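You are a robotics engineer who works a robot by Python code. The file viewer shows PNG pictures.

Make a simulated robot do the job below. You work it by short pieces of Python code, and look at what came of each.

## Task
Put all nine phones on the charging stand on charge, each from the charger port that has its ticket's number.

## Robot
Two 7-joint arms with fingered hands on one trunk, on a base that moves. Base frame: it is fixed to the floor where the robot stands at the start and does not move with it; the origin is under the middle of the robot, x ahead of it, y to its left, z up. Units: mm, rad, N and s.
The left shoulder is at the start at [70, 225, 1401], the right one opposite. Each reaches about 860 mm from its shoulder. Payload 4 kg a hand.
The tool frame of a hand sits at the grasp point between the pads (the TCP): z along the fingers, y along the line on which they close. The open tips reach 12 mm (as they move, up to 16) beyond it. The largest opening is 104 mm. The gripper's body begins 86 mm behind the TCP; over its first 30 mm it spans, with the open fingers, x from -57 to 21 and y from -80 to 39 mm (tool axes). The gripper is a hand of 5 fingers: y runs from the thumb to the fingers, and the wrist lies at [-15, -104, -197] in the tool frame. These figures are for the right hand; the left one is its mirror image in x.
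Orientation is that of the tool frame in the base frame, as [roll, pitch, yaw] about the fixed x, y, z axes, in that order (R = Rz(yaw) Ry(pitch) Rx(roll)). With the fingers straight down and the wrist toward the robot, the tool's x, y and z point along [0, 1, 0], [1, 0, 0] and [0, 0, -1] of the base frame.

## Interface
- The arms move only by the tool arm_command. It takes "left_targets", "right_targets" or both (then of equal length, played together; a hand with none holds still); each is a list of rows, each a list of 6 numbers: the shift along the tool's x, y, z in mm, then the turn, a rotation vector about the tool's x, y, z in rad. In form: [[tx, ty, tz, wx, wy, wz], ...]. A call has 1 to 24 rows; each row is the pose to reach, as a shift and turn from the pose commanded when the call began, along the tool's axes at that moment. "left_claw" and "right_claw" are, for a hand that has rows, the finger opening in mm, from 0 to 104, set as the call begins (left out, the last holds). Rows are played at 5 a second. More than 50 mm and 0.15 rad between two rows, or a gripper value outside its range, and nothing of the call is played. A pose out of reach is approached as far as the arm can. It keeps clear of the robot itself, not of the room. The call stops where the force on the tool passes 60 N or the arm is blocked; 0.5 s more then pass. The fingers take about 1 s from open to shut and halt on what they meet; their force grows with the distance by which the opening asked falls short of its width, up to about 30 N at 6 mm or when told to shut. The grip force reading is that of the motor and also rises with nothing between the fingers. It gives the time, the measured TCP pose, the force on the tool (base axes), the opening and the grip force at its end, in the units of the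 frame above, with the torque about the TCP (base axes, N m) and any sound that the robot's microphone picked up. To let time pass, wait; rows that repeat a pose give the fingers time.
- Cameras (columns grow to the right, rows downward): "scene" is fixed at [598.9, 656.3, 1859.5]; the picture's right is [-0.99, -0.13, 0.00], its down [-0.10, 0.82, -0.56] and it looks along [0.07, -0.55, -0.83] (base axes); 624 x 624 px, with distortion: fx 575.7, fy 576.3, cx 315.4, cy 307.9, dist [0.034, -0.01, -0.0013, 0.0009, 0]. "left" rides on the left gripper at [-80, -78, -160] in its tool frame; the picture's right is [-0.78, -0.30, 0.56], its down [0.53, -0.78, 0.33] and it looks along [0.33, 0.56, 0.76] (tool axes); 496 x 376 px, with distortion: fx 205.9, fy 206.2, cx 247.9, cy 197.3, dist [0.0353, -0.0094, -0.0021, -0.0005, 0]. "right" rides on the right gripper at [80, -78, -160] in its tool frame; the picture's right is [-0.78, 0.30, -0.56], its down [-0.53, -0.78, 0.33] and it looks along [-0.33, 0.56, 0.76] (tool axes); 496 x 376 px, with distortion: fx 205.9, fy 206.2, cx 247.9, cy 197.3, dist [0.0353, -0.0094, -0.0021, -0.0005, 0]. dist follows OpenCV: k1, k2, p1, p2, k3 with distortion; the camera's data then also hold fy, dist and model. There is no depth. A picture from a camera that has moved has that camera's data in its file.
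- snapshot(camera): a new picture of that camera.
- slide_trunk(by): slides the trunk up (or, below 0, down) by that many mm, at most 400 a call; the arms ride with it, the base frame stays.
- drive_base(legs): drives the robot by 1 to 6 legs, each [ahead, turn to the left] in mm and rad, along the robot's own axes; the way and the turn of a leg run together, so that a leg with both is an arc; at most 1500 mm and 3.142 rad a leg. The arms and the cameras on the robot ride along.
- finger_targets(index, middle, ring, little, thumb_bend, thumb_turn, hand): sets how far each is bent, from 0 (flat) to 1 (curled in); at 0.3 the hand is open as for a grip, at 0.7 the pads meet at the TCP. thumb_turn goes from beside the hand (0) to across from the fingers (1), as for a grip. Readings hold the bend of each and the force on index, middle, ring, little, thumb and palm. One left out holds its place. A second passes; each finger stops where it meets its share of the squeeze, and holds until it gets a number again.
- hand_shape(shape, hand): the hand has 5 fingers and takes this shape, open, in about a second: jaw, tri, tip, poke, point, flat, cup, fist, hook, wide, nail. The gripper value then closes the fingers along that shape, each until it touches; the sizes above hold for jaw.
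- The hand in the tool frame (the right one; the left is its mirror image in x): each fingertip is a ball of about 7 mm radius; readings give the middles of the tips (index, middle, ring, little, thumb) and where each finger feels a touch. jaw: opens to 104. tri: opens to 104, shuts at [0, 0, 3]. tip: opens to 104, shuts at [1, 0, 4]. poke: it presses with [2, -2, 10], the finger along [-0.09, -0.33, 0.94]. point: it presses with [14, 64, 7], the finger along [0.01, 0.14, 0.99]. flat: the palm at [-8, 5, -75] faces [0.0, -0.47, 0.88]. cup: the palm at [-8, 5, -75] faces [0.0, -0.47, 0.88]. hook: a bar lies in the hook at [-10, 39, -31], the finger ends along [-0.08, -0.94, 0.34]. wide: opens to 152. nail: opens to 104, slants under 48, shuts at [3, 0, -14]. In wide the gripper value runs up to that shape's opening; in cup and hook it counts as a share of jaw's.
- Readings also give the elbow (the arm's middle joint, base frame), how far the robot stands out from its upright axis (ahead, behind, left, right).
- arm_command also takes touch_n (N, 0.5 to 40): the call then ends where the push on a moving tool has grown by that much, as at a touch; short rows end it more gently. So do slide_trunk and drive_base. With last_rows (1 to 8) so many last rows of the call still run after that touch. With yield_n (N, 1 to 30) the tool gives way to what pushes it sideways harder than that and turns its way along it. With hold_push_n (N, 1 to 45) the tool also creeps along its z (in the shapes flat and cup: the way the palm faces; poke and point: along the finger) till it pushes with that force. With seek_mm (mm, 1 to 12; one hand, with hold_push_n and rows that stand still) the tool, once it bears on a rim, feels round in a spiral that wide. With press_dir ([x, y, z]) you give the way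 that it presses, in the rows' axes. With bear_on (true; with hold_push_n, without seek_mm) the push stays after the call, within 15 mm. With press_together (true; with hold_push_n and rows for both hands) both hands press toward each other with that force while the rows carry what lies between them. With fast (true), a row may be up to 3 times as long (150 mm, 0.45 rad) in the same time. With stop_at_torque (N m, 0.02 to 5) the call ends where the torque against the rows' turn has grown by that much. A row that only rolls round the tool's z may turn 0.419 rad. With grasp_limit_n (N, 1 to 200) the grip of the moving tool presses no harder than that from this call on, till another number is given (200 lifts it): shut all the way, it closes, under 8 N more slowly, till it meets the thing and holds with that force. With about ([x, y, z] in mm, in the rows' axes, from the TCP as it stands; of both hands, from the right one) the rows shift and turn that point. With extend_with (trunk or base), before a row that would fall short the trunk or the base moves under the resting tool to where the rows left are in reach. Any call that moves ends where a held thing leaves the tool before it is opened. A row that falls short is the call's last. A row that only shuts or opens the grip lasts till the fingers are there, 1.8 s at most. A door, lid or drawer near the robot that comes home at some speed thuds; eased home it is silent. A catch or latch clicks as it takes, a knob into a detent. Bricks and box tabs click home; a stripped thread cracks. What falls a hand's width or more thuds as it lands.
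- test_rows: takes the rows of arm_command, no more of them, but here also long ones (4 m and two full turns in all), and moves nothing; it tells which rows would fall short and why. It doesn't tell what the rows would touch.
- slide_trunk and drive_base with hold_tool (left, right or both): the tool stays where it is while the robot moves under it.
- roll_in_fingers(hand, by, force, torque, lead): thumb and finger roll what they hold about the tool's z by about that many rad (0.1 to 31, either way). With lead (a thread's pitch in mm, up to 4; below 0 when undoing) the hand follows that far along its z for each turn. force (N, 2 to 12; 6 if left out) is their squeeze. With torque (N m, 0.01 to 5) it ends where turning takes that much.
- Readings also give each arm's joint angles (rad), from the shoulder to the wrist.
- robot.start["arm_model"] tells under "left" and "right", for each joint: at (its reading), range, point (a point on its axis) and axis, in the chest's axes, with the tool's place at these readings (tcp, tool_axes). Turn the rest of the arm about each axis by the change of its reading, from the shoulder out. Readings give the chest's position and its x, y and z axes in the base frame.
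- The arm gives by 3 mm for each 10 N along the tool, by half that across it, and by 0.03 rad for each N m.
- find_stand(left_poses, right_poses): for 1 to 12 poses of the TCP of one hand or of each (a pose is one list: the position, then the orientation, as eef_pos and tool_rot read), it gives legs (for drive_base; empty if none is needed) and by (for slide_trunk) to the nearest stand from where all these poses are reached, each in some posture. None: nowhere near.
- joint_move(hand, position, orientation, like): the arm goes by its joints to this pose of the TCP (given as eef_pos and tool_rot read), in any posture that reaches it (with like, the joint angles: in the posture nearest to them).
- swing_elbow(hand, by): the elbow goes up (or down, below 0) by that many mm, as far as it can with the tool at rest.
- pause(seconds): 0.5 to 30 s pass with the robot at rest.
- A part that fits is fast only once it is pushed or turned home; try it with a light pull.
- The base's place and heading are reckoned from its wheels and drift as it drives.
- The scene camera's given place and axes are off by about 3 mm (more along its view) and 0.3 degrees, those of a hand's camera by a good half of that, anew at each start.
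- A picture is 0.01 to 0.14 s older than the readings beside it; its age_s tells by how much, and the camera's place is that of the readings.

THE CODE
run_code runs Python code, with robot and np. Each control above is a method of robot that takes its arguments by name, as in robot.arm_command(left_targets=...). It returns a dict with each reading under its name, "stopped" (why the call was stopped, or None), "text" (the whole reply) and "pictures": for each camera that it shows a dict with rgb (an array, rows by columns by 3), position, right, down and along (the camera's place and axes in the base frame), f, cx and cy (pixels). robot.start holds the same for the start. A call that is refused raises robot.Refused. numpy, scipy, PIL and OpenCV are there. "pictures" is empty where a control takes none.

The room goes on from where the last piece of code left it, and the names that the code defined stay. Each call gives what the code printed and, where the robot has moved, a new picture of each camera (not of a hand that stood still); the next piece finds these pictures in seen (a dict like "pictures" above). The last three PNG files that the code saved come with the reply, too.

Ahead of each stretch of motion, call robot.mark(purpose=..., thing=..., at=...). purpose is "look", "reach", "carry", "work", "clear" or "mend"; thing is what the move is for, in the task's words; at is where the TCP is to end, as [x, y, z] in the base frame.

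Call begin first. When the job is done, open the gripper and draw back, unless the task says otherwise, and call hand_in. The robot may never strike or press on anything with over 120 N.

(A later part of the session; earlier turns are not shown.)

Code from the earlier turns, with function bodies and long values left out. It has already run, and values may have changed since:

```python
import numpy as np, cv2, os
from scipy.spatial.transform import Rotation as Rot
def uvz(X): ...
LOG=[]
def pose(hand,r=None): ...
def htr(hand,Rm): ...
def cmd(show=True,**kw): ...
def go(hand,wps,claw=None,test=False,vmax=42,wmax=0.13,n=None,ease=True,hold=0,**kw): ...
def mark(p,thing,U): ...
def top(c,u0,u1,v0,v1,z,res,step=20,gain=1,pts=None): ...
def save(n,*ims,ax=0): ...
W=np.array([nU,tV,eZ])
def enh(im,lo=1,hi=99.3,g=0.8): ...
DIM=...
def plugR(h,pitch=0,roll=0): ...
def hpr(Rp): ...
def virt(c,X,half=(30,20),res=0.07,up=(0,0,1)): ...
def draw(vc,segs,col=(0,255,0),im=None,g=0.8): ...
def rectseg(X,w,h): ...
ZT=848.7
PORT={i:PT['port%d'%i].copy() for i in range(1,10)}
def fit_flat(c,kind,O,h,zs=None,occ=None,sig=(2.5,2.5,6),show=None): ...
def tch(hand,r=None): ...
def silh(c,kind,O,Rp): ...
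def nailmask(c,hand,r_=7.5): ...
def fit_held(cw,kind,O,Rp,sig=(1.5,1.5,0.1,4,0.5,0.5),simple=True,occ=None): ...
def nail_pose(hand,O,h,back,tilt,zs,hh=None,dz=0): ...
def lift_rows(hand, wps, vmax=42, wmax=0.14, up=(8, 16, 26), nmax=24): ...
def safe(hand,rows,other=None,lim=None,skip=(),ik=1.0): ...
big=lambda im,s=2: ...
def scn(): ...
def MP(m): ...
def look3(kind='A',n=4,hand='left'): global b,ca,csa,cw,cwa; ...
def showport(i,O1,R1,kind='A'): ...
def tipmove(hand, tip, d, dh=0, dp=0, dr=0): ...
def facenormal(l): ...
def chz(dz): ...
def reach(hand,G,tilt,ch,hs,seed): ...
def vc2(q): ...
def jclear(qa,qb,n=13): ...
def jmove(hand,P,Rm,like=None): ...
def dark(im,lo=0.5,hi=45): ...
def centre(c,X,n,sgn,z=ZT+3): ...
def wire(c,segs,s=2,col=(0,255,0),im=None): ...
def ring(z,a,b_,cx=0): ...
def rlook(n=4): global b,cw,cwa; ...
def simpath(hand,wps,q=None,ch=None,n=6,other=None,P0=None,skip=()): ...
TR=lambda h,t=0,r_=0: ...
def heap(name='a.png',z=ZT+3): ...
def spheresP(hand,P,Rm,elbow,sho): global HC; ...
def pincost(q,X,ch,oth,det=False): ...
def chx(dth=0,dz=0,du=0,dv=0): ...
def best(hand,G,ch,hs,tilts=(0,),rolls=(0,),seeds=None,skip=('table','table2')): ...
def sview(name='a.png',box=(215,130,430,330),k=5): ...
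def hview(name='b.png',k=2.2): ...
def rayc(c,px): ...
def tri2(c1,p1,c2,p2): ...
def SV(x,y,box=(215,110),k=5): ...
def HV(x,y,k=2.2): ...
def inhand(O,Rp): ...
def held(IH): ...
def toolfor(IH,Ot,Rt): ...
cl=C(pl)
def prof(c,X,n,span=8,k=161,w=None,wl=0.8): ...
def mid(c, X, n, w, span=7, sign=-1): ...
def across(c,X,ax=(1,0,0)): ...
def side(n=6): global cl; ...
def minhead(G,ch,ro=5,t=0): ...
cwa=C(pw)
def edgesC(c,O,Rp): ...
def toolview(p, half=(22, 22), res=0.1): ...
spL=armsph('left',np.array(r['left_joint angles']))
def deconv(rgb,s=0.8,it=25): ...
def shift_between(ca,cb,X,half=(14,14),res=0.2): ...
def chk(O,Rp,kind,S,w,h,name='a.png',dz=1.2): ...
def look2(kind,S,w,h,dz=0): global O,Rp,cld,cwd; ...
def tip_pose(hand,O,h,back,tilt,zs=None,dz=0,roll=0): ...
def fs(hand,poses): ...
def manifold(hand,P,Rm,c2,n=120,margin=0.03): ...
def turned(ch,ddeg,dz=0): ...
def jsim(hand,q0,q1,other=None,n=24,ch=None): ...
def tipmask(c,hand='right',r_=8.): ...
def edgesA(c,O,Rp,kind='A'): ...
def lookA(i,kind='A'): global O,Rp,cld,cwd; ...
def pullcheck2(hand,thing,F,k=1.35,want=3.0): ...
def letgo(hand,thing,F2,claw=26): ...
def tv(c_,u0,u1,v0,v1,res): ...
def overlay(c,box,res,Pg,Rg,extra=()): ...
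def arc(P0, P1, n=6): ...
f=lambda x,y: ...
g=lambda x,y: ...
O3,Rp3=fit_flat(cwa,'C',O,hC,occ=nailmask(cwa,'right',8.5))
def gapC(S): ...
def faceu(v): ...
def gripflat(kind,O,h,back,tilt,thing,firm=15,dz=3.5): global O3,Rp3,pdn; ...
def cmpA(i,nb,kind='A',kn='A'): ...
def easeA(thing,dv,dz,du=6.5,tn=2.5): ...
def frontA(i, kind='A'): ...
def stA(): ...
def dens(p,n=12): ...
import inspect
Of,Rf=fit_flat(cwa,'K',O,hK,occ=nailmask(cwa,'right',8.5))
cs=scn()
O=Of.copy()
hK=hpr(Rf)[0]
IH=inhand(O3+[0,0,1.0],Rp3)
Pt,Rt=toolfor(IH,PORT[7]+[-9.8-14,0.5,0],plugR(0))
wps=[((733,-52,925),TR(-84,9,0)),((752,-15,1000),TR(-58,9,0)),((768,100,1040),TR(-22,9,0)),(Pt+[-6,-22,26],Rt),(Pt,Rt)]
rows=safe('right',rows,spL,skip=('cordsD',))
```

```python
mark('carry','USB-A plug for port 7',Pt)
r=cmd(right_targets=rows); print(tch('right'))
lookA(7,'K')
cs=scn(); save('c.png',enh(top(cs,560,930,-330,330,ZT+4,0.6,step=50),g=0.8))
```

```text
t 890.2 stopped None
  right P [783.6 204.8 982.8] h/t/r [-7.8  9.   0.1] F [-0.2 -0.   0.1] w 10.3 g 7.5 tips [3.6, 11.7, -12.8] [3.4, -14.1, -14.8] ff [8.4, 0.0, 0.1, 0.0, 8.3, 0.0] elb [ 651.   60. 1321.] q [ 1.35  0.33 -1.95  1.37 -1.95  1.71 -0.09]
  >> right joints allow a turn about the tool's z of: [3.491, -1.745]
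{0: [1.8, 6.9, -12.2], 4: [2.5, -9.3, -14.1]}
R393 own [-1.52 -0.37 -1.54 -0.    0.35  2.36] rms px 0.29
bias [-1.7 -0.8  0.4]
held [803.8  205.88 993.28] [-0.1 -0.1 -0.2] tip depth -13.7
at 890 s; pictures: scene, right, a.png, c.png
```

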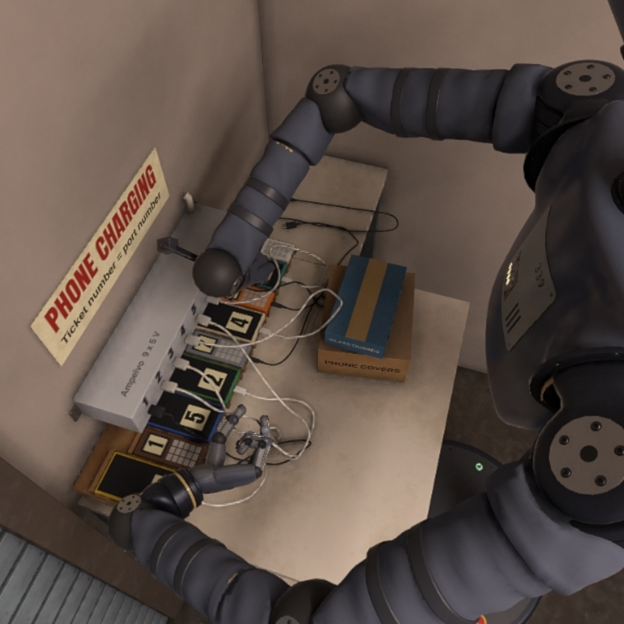

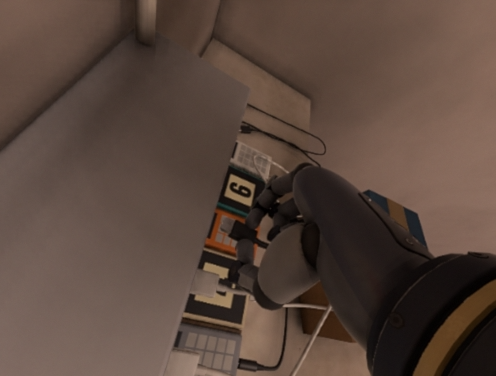

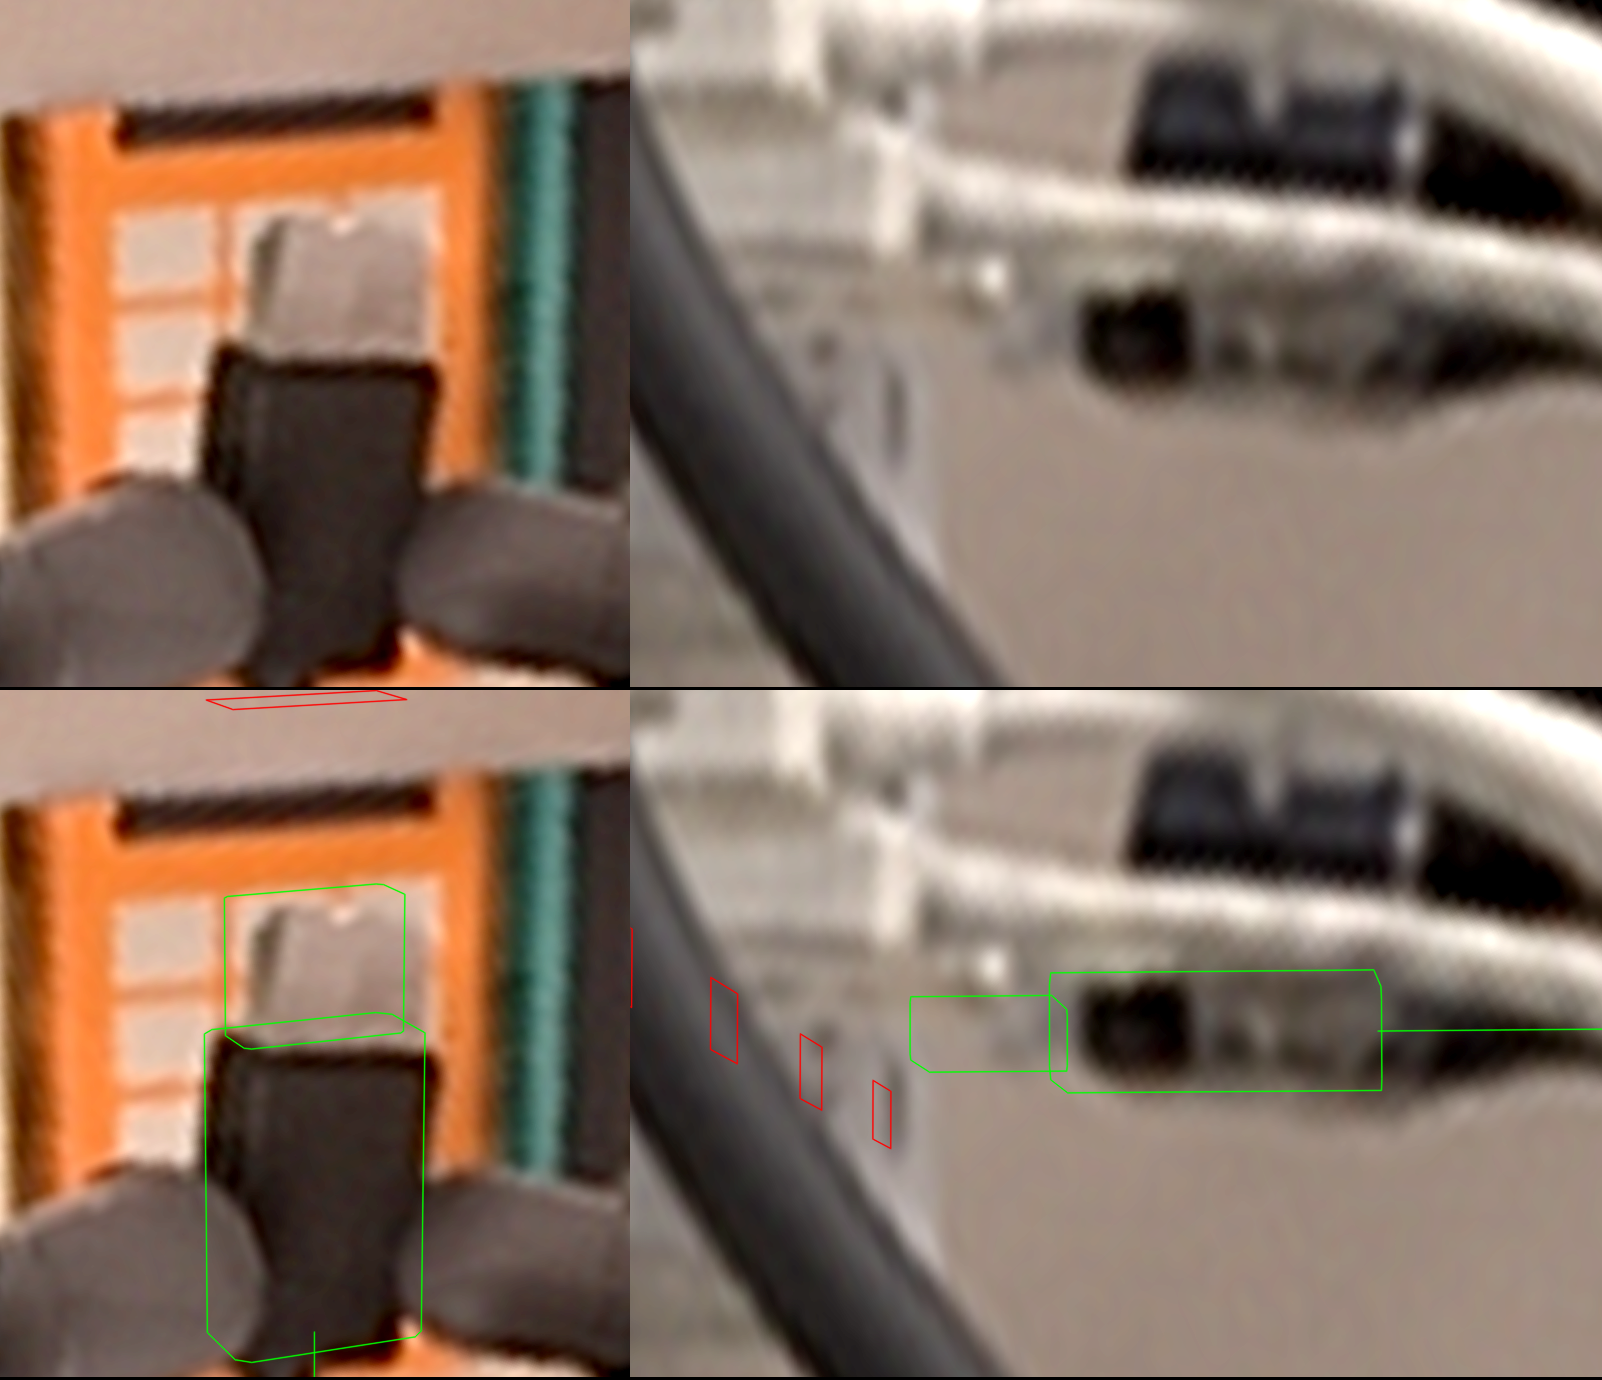

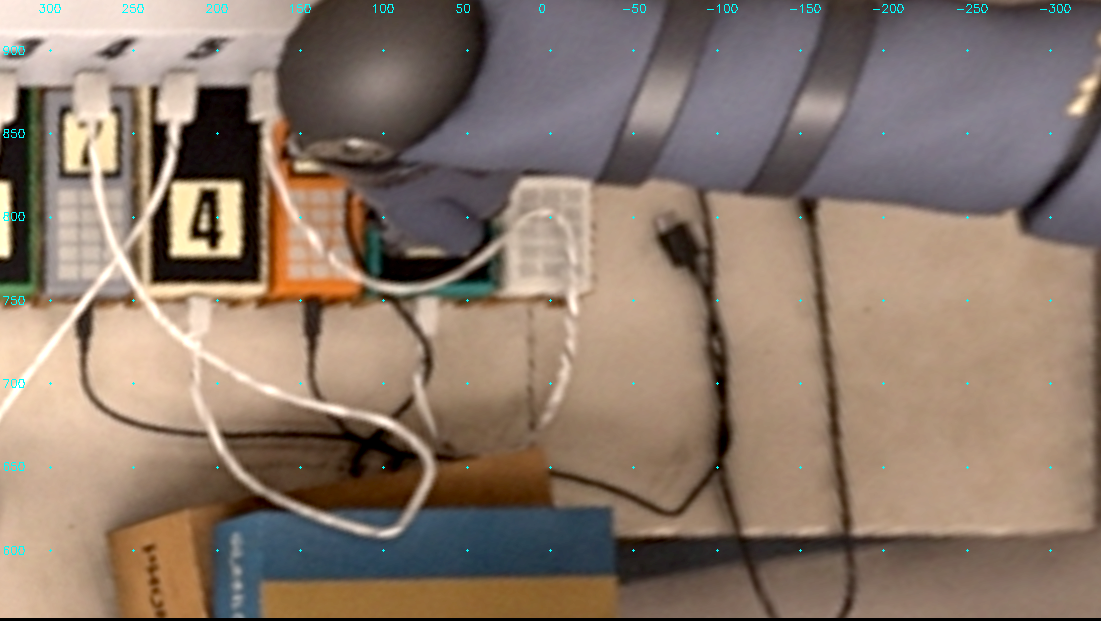

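```python
rlook(20); side(40)
O1,R1=fit_held(cwa,'K',O+[-1.5,-1,0],plugR(-5),sig=(1.5,1.5,0.1,4,0.5,0.5))
print(O1.round(2),hpr(R1).round(1))
cld=dict(cl); cld['rgb']=deconv(cl['rgb'],0.7,15); cwd=dict(cwa); cwd['rgb']=deconv(cwa['rgb'],0.6,12)
v1=virt(cwd,O1-[4,0,0],(22,24),0.07,up=(1,0,0)); v2=virt(cld,O1-[4,0,0],(34,24),0.07)
ex=sum([rectseg(PORT[k],12.5,5) for k in range(4,10)],[])
save('a.png',np.concatenate([draw(v1,[]),draw(v2,[])],1),np.concatenate([draw(v1,silh(cwa,'K',O1,R1)),draw(v2,ex,(255,0,0),draw(v2,silh(cl,'K',O1,R1)))],1))
```

```text
R395 own [-1.54 -0.35 -1.52  0.04  0.36  2.35] rms px 0.30
bias [-1.7 -0.8  0.4]
 fit [803.14 204.88 993.6  -10.21  -3.14  -0.7 ] sd [0.08 0.1  0.17 0.29 0.46 0.55] rms 9.8
[803.14 204.88 993.6 ] [-10.2  -3.1  -0.7]
at 890 s; pictures: a.png
```

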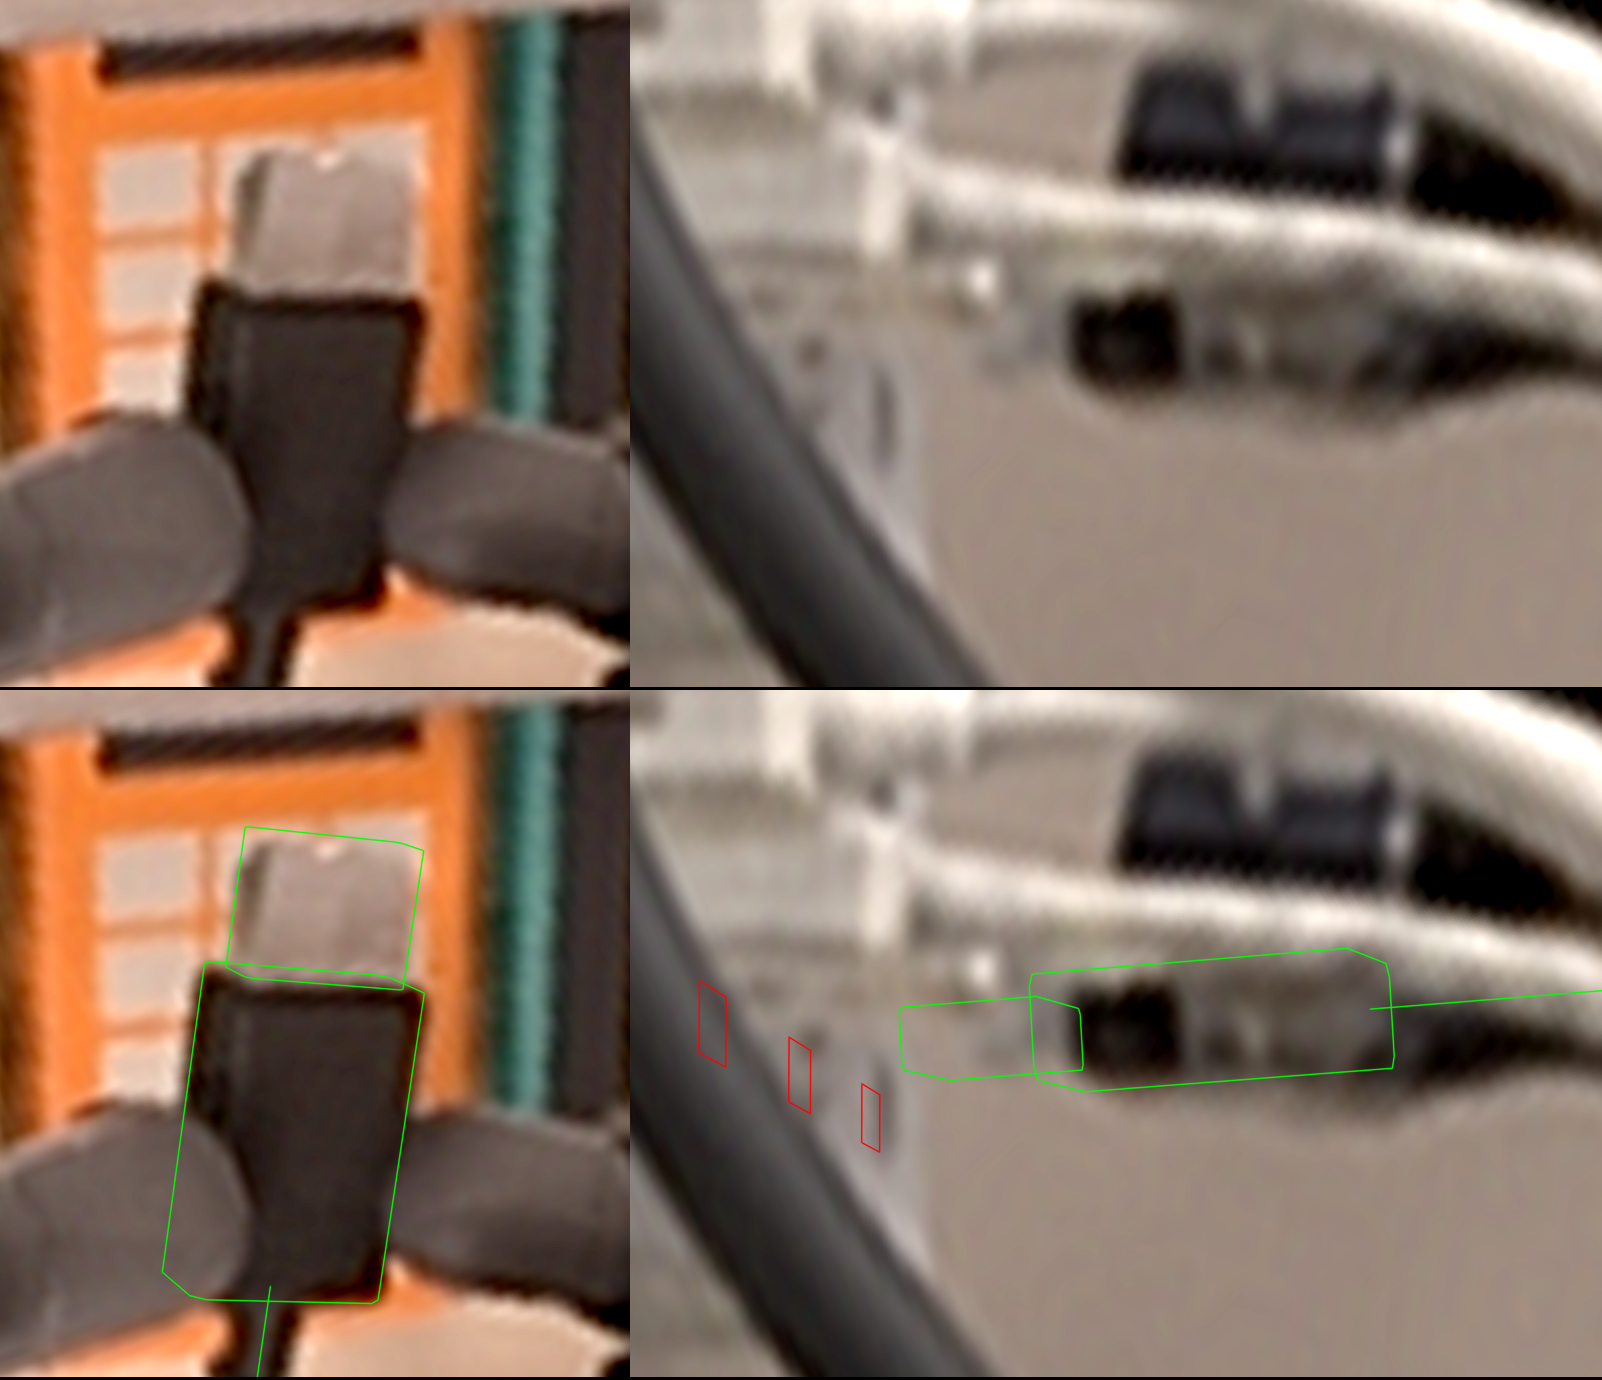

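```python
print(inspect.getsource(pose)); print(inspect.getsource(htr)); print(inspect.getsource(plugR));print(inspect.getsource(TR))
def ps(l):
    P=uvz(l['right_eef_pos']); Rm=W@Rot.from_euler('xyz',l['right_tool_rot']).as_matrix(); return P,Rm
for i,l in enumerate(LOG):
    if 'snap' in l['text']:
        P,Rm=ps(l)
        if P[2]>960:
            print('---')
            for j in range(max(0,i-8),i+1):
                m=LOG[j]; P,Rm=ps(m); t=m.get('right_touch')
                print(j,P.round(1),htr('right',Rm).round(1),'F',uvz(m.get('right_mean force',m['right_force'])).round(1),'T',(W@np.array(m['right_wrist_torque'])).round(2),m['right_width'],m['right_finger forces'][0],t and t[0],t and t[4])
```

```text
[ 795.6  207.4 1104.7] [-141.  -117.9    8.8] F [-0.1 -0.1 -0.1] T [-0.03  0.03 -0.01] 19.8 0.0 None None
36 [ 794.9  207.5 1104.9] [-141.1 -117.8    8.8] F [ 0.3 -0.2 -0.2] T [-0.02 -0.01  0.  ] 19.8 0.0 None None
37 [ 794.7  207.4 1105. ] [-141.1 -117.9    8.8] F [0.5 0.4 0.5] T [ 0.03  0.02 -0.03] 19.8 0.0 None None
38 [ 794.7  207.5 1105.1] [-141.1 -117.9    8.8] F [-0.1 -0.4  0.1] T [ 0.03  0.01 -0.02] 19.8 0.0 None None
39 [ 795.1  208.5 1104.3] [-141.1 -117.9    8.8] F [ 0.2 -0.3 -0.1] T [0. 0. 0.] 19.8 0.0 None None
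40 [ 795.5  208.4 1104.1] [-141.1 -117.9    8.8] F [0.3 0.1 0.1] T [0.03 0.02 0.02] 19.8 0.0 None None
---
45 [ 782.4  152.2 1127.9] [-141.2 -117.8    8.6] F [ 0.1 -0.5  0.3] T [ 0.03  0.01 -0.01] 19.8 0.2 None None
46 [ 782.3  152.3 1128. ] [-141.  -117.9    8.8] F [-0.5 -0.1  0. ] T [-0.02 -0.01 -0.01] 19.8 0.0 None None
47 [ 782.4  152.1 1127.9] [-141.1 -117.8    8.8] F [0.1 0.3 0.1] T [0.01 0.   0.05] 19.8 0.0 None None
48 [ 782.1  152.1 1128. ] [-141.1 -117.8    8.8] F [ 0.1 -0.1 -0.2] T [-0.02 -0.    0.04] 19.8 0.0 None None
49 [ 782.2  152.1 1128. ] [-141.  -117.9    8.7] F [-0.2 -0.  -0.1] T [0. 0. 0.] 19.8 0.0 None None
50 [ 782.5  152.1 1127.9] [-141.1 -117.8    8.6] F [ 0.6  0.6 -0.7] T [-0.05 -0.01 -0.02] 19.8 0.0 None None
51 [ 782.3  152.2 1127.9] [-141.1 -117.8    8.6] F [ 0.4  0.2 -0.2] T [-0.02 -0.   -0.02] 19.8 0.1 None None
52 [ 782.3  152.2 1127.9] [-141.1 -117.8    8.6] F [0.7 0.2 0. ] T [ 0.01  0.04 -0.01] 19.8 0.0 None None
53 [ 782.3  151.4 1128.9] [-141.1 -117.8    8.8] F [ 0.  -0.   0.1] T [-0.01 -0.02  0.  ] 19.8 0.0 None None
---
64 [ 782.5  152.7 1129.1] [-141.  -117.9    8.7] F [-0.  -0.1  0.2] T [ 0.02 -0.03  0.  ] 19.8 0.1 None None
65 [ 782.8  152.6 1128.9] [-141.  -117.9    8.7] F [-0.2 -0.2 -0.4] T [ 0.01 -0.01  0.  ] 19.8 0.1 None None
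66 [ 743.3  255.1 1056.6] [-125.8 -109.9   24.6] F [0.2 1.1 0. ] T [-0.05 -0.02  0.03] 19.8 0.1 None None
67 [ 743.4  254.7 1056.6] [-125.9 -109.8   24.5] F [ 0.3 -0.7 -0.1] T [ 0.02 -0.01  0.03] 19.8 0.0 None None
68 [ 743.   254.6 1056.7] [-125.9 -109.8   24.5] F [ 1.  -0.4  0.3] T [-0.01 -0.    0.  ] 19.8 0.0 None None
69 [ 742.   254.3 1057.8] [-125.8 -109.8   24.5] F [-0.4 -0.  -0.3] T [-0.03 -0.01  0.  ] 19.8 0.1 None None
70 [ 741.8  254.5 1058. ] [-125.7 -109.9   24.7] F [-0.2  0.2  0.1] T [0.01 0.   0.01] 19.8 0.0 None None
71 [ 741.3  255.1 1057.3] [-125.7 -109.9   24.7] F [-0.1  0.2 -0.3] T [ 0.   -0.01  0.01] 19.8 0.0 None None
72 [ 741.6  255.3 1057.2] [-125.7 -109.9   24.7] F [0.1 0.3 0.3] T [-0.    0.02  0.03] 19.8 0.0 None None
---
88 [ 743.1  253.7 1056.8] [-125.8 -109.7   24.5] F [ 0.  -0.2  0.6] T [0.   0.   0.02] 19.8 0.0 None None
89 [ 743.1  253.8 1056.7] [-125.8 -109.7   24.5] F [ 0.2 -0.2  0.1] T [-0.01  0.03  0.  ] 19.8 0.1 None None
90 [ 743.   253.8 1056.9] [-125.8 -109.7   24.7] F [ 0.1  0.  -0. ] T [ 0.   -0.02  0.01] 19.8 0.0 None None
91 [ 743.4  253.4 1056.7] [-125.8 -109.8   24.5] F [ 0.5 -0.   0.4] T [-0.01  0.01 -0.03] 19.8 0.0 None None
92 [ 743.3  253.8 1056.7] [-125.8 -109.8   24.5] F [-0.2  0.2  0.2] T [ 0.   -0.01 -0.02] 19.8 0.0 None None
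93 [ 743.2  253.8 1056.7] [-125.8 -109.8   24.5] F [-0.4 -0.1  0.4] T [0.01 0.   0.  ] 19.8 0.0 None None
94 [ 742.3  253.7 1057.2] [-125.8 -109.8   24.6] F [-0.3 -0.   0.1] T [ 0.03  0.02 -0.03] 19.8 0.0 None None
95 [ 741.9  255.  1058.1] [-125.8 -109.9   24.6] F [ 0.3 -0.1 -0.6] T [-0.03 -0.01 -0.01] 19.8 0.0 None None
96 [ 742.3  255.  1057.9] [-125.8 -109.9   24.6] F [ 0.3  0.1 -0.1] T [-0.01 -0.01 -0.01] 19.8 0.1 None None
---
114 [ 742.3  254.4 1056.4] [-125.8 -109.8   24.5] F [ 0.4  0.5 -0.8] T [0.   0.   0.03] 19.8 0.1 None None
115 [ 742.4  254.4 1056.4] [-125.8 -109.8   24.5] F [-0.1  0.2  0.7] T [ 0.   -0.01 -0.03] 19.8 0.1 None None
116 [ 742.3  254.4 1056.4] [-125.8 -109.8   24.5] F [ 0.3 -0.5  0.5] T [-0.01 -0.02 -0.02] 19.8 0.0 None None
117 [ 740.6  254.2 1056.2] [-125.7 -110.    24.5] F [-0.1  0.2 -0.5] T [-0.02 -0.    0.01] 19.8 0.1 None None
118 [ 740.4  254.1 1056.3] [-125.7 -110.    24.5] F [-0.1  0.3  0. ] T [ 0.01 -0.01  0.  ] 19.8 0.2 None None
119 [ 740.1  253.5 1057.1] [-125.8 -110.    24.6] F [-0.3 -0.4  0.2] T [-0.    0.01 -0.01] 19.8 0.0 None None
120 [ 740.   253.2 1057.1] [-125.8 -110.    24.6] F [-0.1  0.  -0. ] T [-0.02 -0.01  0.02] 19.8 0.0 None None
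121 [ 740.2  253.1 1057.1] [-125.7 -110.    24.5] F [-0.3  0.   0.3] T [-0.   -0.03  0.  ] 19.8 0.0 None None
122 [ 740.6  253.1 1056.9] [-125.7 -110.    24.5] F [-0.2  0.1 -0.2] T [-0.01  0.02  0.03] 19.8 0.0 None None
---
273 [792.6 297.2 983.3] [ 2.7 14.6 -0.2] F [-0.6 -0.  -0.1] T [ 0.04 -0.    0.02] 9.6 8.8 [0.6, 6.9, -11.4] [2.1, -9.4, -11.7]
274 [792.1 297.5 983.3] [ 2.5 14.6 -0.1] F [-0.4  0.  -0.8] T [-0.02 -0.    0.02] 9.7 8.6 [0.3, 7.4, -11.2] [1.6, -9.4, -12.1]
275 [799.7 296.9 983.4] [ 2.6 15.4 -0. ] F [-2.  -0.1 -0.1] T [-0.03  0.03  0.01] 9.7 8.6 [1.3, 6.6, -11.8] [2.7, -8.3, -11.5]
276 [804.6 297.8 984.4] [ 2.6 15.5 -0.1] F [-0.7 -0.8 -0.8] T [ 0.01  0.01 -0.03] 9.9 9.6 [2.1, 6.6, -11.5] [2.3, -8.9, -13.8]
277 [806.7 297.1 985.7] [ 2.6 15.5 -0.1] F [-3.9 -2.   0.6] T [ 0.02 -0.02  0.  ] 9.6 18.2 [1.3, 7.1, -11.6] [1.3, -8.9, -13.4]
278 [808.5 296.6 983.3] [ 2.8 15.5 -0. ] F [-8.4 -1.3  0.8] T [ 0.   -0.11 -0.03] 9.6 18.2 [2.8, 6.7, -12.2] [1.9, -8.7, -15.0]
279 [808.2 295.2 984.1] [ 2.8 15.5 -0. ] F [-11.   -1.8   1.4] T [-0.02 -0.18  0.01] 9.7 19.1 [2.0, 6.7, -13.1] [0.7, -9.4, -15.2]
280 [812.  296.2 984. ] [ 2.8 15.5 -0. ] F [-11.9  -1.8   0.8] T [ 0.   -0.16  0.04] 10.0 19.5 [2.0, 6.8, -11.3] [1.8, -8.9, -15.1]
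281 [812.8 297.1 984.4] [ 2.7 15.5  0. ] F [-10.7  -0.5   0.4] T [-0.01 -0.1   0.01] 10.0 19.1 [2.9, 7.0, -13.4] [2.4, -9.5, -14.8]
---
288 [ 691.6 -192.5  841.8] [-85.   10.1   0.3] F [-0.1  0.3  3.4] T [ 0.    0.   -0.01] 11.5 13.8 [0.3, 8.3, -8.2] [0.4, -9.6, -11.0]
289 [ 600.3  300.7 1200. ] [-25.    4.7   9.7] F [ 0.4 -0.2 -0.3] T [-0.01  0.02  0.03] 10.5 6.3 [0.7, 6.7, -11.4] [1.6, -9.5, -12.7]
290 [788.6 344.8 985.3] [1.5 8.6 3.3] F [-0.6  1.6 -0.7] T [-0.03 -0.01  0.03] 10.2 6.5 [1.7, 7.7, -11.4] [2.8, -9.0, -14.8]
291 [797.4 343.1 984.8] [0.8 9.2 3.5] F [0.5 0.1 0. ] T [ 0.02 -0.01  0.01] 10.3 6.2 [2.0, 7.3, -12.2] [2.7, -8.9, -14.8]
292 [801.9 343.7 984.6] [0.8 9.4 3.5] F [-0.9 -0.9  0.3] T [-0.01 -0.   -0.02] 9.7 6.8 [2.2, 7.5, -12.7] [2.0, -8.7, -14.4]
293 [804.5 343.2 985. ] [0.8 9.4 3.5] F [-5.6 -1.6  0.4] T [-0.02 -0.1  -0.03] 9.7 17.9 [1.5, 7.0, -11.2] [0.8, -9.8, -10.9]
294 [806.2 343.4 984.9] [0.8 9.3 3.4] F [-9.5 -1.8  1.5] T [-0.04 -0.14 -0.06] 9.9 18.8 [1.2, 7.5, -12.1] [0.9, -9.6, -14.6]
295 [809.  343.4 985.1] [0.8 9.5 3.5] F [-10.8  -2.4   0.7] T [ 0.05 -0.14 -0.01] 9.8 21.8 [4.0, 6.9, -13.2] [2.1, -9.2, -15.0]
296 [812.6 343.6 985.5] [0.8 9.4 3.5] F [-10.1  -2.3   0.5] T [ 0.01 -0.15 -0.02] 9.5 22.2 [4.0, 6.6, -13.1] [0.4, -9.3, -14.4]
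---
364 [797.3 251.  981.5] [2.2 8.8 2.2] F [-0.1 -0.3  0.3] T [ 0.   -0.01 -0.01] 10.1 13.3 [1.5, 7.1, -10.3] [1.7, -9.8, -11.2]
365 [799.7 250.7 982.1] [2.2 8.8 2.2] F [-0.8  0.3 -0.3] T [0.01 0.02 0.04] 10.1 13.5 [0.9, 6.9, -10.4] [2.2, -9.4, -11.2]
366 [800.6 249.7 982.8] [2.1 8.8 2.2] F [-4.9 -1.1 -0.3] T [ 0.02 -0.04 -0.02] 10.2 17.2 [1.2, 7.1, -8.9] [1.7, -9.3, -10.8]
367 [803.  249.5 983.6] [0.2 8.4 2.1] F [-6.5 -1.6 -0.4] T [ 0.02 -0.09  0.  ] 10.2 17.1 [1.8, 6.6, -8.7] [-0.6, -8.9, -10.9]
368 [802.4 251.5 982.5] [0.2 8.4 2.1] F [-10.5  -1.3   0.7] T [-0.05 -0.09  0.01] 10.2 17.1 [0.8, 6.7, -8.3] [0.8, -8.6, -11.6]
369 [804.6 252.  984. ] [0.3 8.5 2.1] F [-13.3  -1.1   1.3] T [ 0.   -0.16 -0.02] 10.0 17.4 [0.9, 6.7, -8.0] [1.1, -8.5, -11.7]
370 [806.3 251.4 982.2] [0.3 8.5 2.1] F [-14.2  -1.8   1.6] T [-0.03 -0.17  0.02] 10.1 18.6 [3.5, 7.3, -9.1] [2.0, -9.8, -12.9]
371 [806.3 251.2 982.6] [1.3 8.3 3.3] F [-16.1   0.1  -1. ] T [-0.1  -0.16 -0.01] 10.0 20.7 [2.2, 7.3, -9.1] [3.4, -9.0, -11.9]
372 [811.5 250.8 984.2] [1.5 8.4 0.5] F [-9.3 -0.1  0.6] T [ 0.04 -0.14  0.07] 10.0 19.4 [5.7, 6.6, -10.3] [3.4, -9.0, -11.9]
at 890 s; pictures: none, as the robot has not moved
```

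```python
def ovl(kind,O_,R_,nb=(4,5,6),ctr=None,name='a.png',kn=None):
    cld=dict(cl); cld['rgb']=deconv(cl['rgb'],0.7,15); cwd=dict(cwa); cwd['rgb']=deconv(cwa['rgb'],0.6,12)
    v1=virt(cwd,O_-[4,0,0],(20,24),0.07,up=(1,0,0)); v2=virt(cld,O_+[2,0,5] if ctr is None else ctr,(38,24),0.07)
    ex=sum([rectseg(PORT[k],12.5,5) for k in range(7,10)],[])+sum([silh(cl,(kn or {}).get(k,'A'),PORT[k]+[-0.3,0.5,0],plugR(0)) for k in nb],[])
    save(name,np.concatenate([draw(v1,[]),draw(v2,[])],1),np.concatenate([draw(v1,silh(cwa,kind,O_,R_)),draw(v2,ex,(255,0,0),draw(v2,silh(cl,kind,O_,R_)))],1))
O2=np.array([802.2,204.3,992.0]); ovl('K',O2,plugR(-8.5,1,2))
```

```text
at 890 s; pictures: a.png
```

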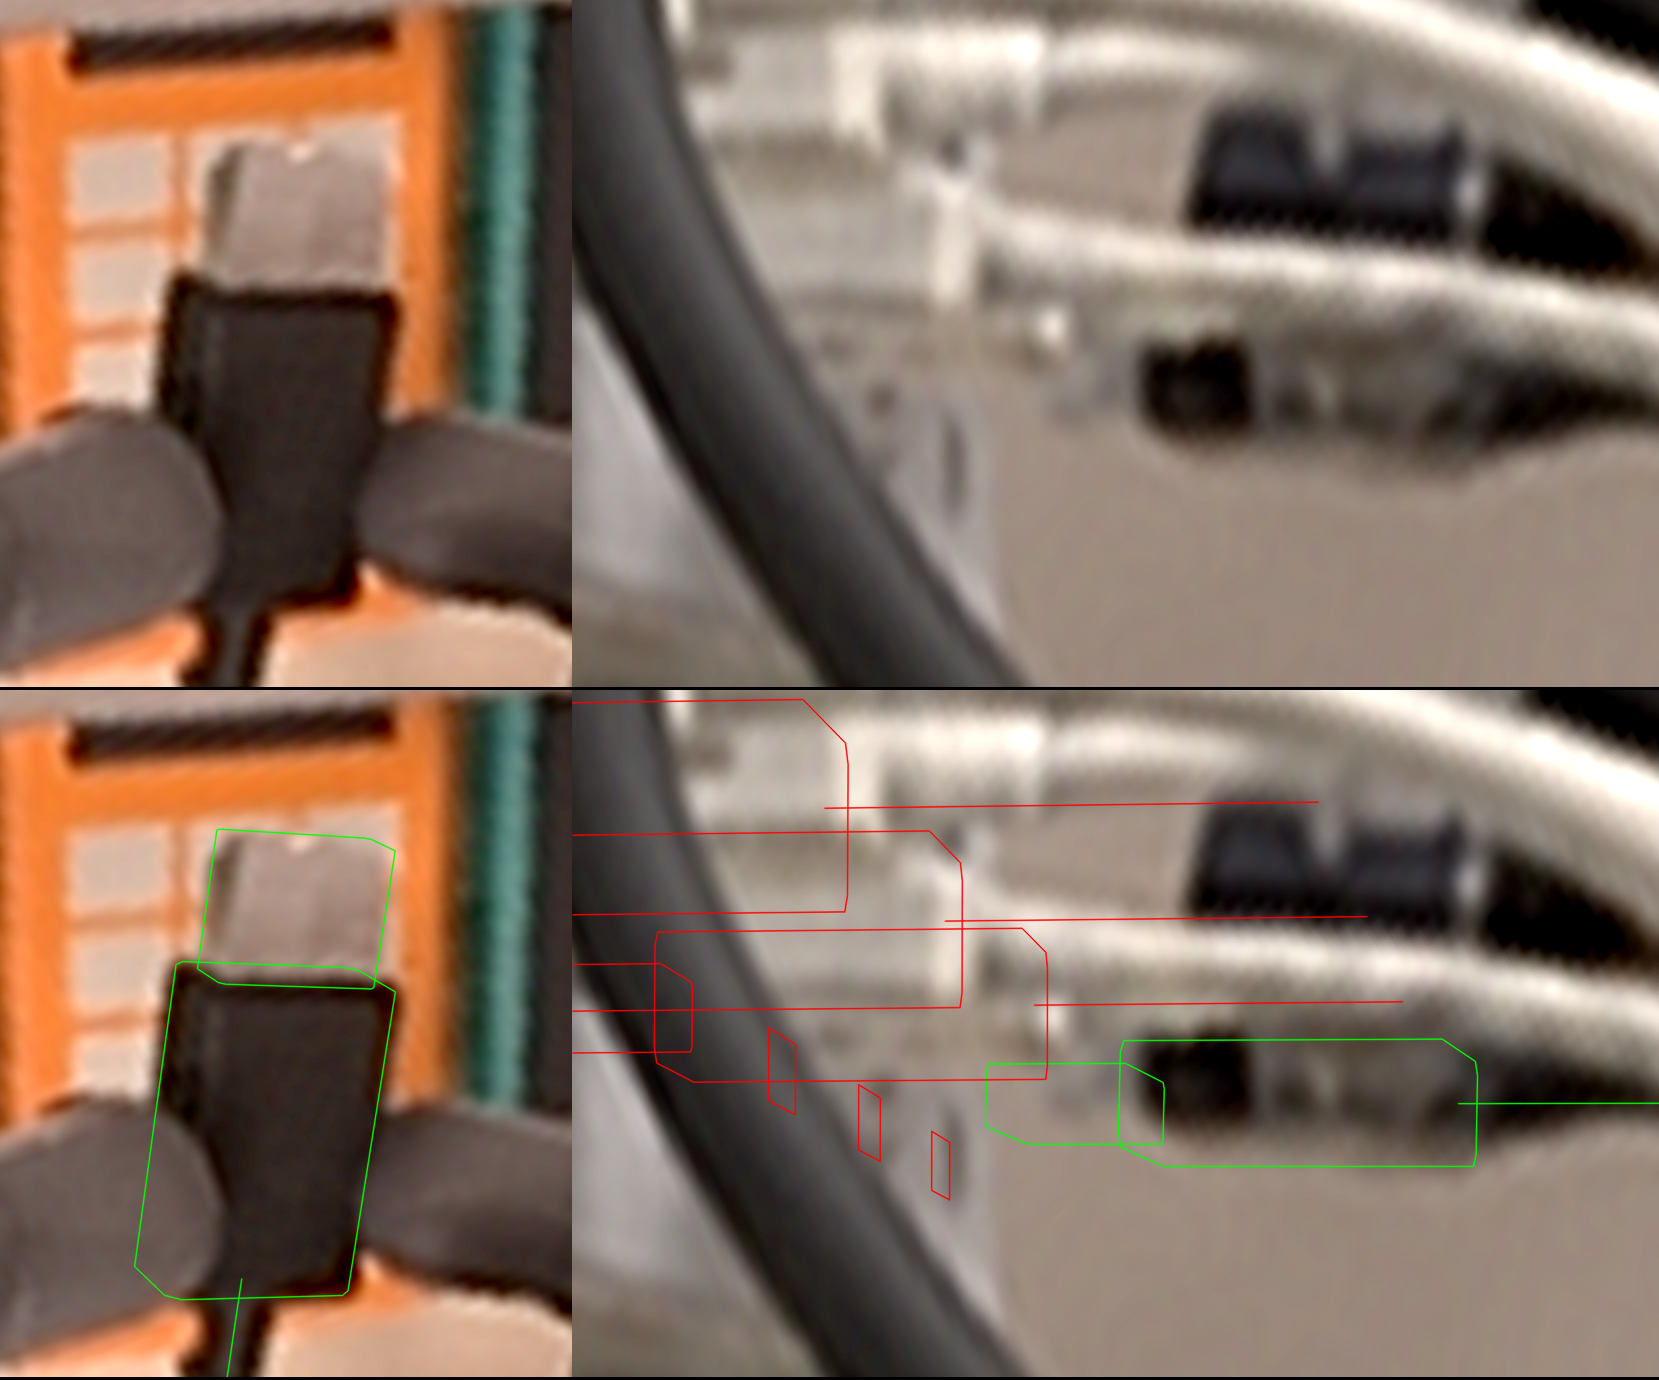

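```python
IH=inhand(O2,plugR(-8.5,1.5,0.3))
Pt,Rt=toolfor(IH,PORT[7]+[-9.8-2.7,0.6,0],plugR(0)); print(Pt.round(1),htr('right',Rt).round(1))
mark('carry','USB-A plug for port 7',Pt)
r=go('right',[(Pt,Rt)],n=4,hold=1); print(tch('right'))
rlook(20); side(40); O1,R1=held(IH); print(O1.round(2),hpr(R1).round(1))
ovl('K',O1,R1,ctr=O1+[-4,0,5])
```

```text
[796.  205.4 985.5] [ 0.7  7.5 -0.1]
t 891.4 stopped None
  right P [797.7 206.1 984.3] h/t/r [1.2 7.4 0. ] F [ 0.9 -0.3 -0.3] w 10.3 g 7.3 tips [3.6, 11.7, -12.8] [3.4, -14.1, -14.8] ff [8.5, 0.0, 0.0, 0.0, 8.2, 0.0] elb [ 653.   57. 1330.] q [ 1.37  0.33 -1.98  1.38 -1.99  1.66 -0.23]
  >> right joints allow a turn about the tool's z of: [3.665, -1.571]
{0: [2.4, 6.5, -12.6], 4: [3.3, -8.6, -13.9]}
R396 own [-0.64 -0.57 -0.41  0.46 -0.1   0.54] rms px 0.54
bias [ 0.3 -0.9 -0.2]
[814.57 208.4  993.69] [ 0.5 -0.   0.2]
at 892 s; pictures: scene, right, a.png
```

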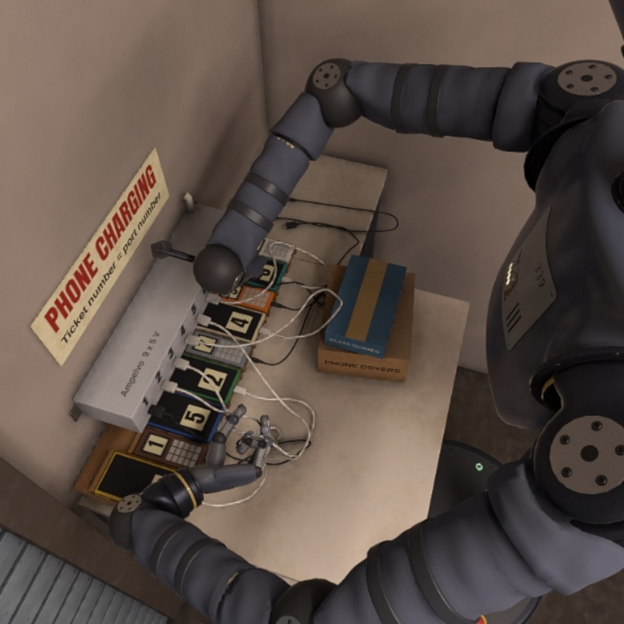

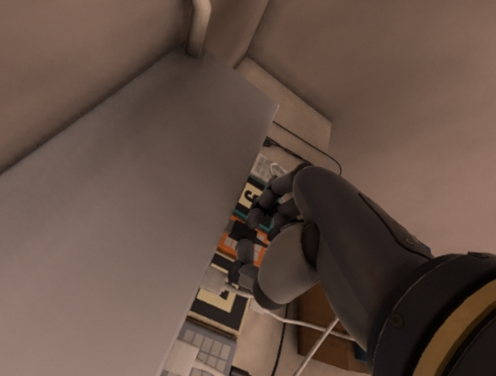

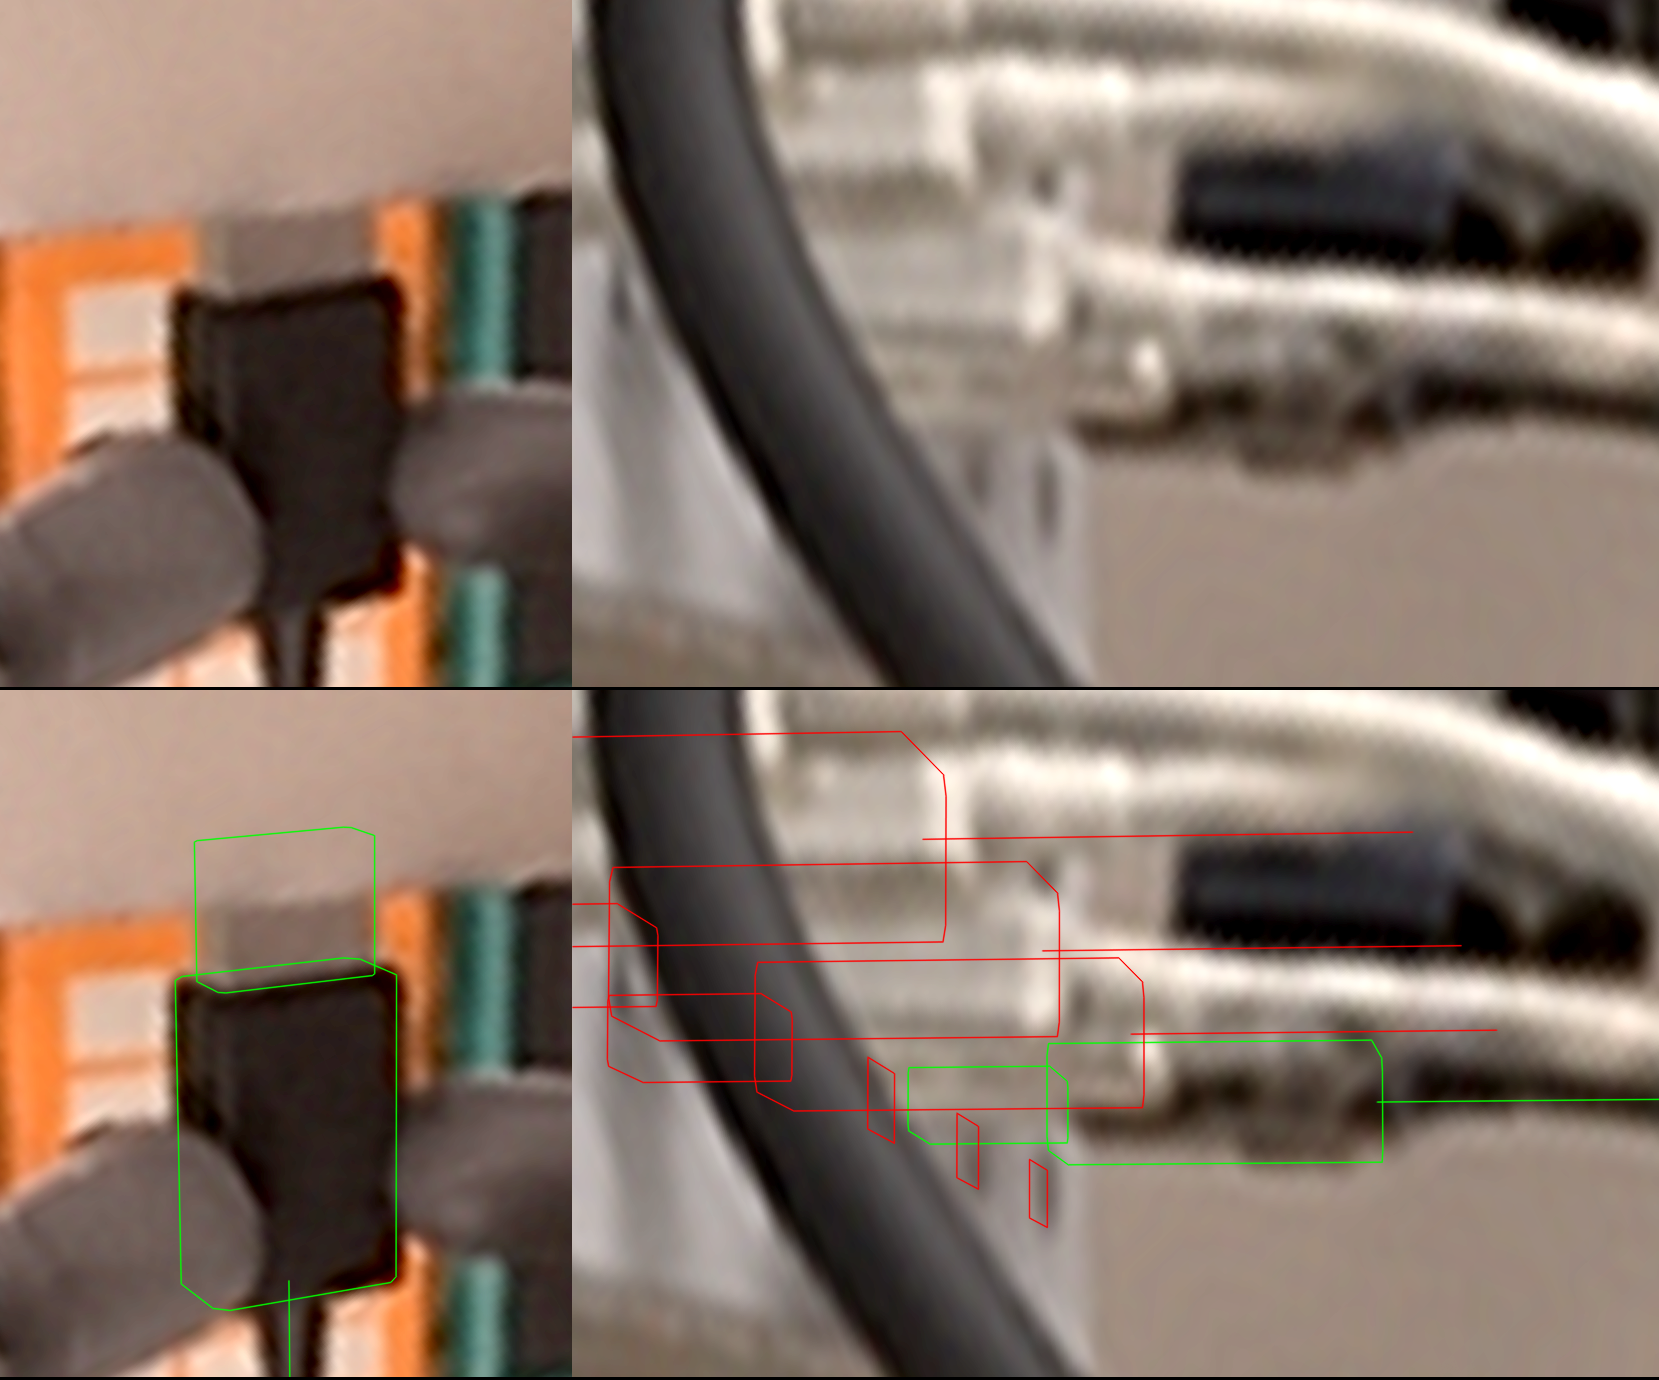

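```python
cwd=dict(cwa); cwd['rgb']=deconv(cwa['rgb'],0.6,12)
def topcmp(i,nb,kind,kn,span=(30,110)):
    cwd=dict(cwa); cwd['rgb']=deconv(cwa['rgb'],0.6,12)
    v0,v1=PORT[i][1]-span[0],PORT[i][1]+span[1]
    im=np.ascontiguousarray(enh(top(cwd,785,830,v0,v1,994.2+3.9,0.1,step=10),g=0.7))
    for k in list(nb)+[i]:
        kk=kind if k==i else kn.get(k,'A')
        for s in(-1,1):
            X=int(round((v1-(PORT[k][1]+0.5+s*DIM[kk]['body'][1]/2))/0.1)); cv2.line(im,(X,20),(X,110),(255,0,0),1); cv2.line(im,(X,400),(X,440),(255,0,0),1)
    save('c.png',im)
topcmp(7,(5,6),'K',{})
for k,uu,kk in ((5,809,'A'),(6,810,'A'),(7,811,'K')):
    z=994.2+DIM[kk]['body'][2]/2
    s,p=prof(cwa,np.array([uu,PORT[k][1]-DIM[kk]['body'][1]/2,z]),(0,1,0),span=4,k=81,w=(1,0,0),wl=2); d=np.abs(np.gradient(p)); d=np.maximum(d-0.5*d.max(),0); print(k,'right edge offset',round((d*s).sum()/d.sum(),2))
print(DIM['A'])
```

```text
5 right edge offset 2.38
6 right edge offset -1.02
7 right edge offset 1.51
{'body': (22.3, 15.5, 8), 'metal': (9.5, 12, 4.4)}
at 892 s; pictures: c.png
```

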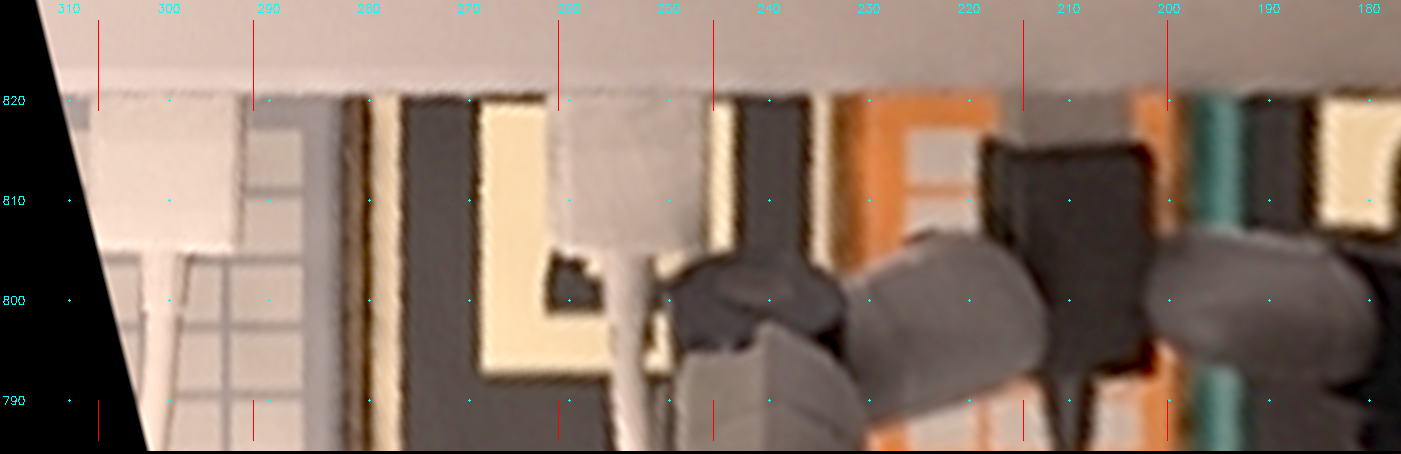

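```python
easeA('USB-A plug for port 7',-0.7,0.0,du=6.5)
rlook(10); O1,R1=held(IH); print(O1.round(2),hpr(R1).round(1),'tip depth %.1f'%(O1[0]+9.8-PORT[7][0])); stA()
```

```text
moved [ 6.1 -0.2  0.6] F [-2.5 -1.1  0.6] w 10.3 stopped in row 7 (right hand): [] {0: [0.4, 6.9, -11.6], 4: [3.1, -9.1, -15.2]} [12.6, 0.1, 0.0, 0.1, 12.8, 0.0]
R397 own [-1.41  0.12 -0.68 -0.32 -0.48  0.38] rms px 0.10
bias [ 0.7 -0.4 -0.2]
[820.25 207.71 994.3 ] [0.5 0.1 0.2] tip depth 2.7
[803.9 205.9 984.9] [1.2 7.6 0. ] F [-2.5 -1.1  0.6] T [ 0.03 -0.03  0.  ] w 10.3 [12.6, 0.1, 0.0, 0.1, 12.8, 0.0] {0: [0.4, 6.9, -11.6], 4: [3.1, -9.1, -15.2]} []
at 894 s; pictures: scene, right
```

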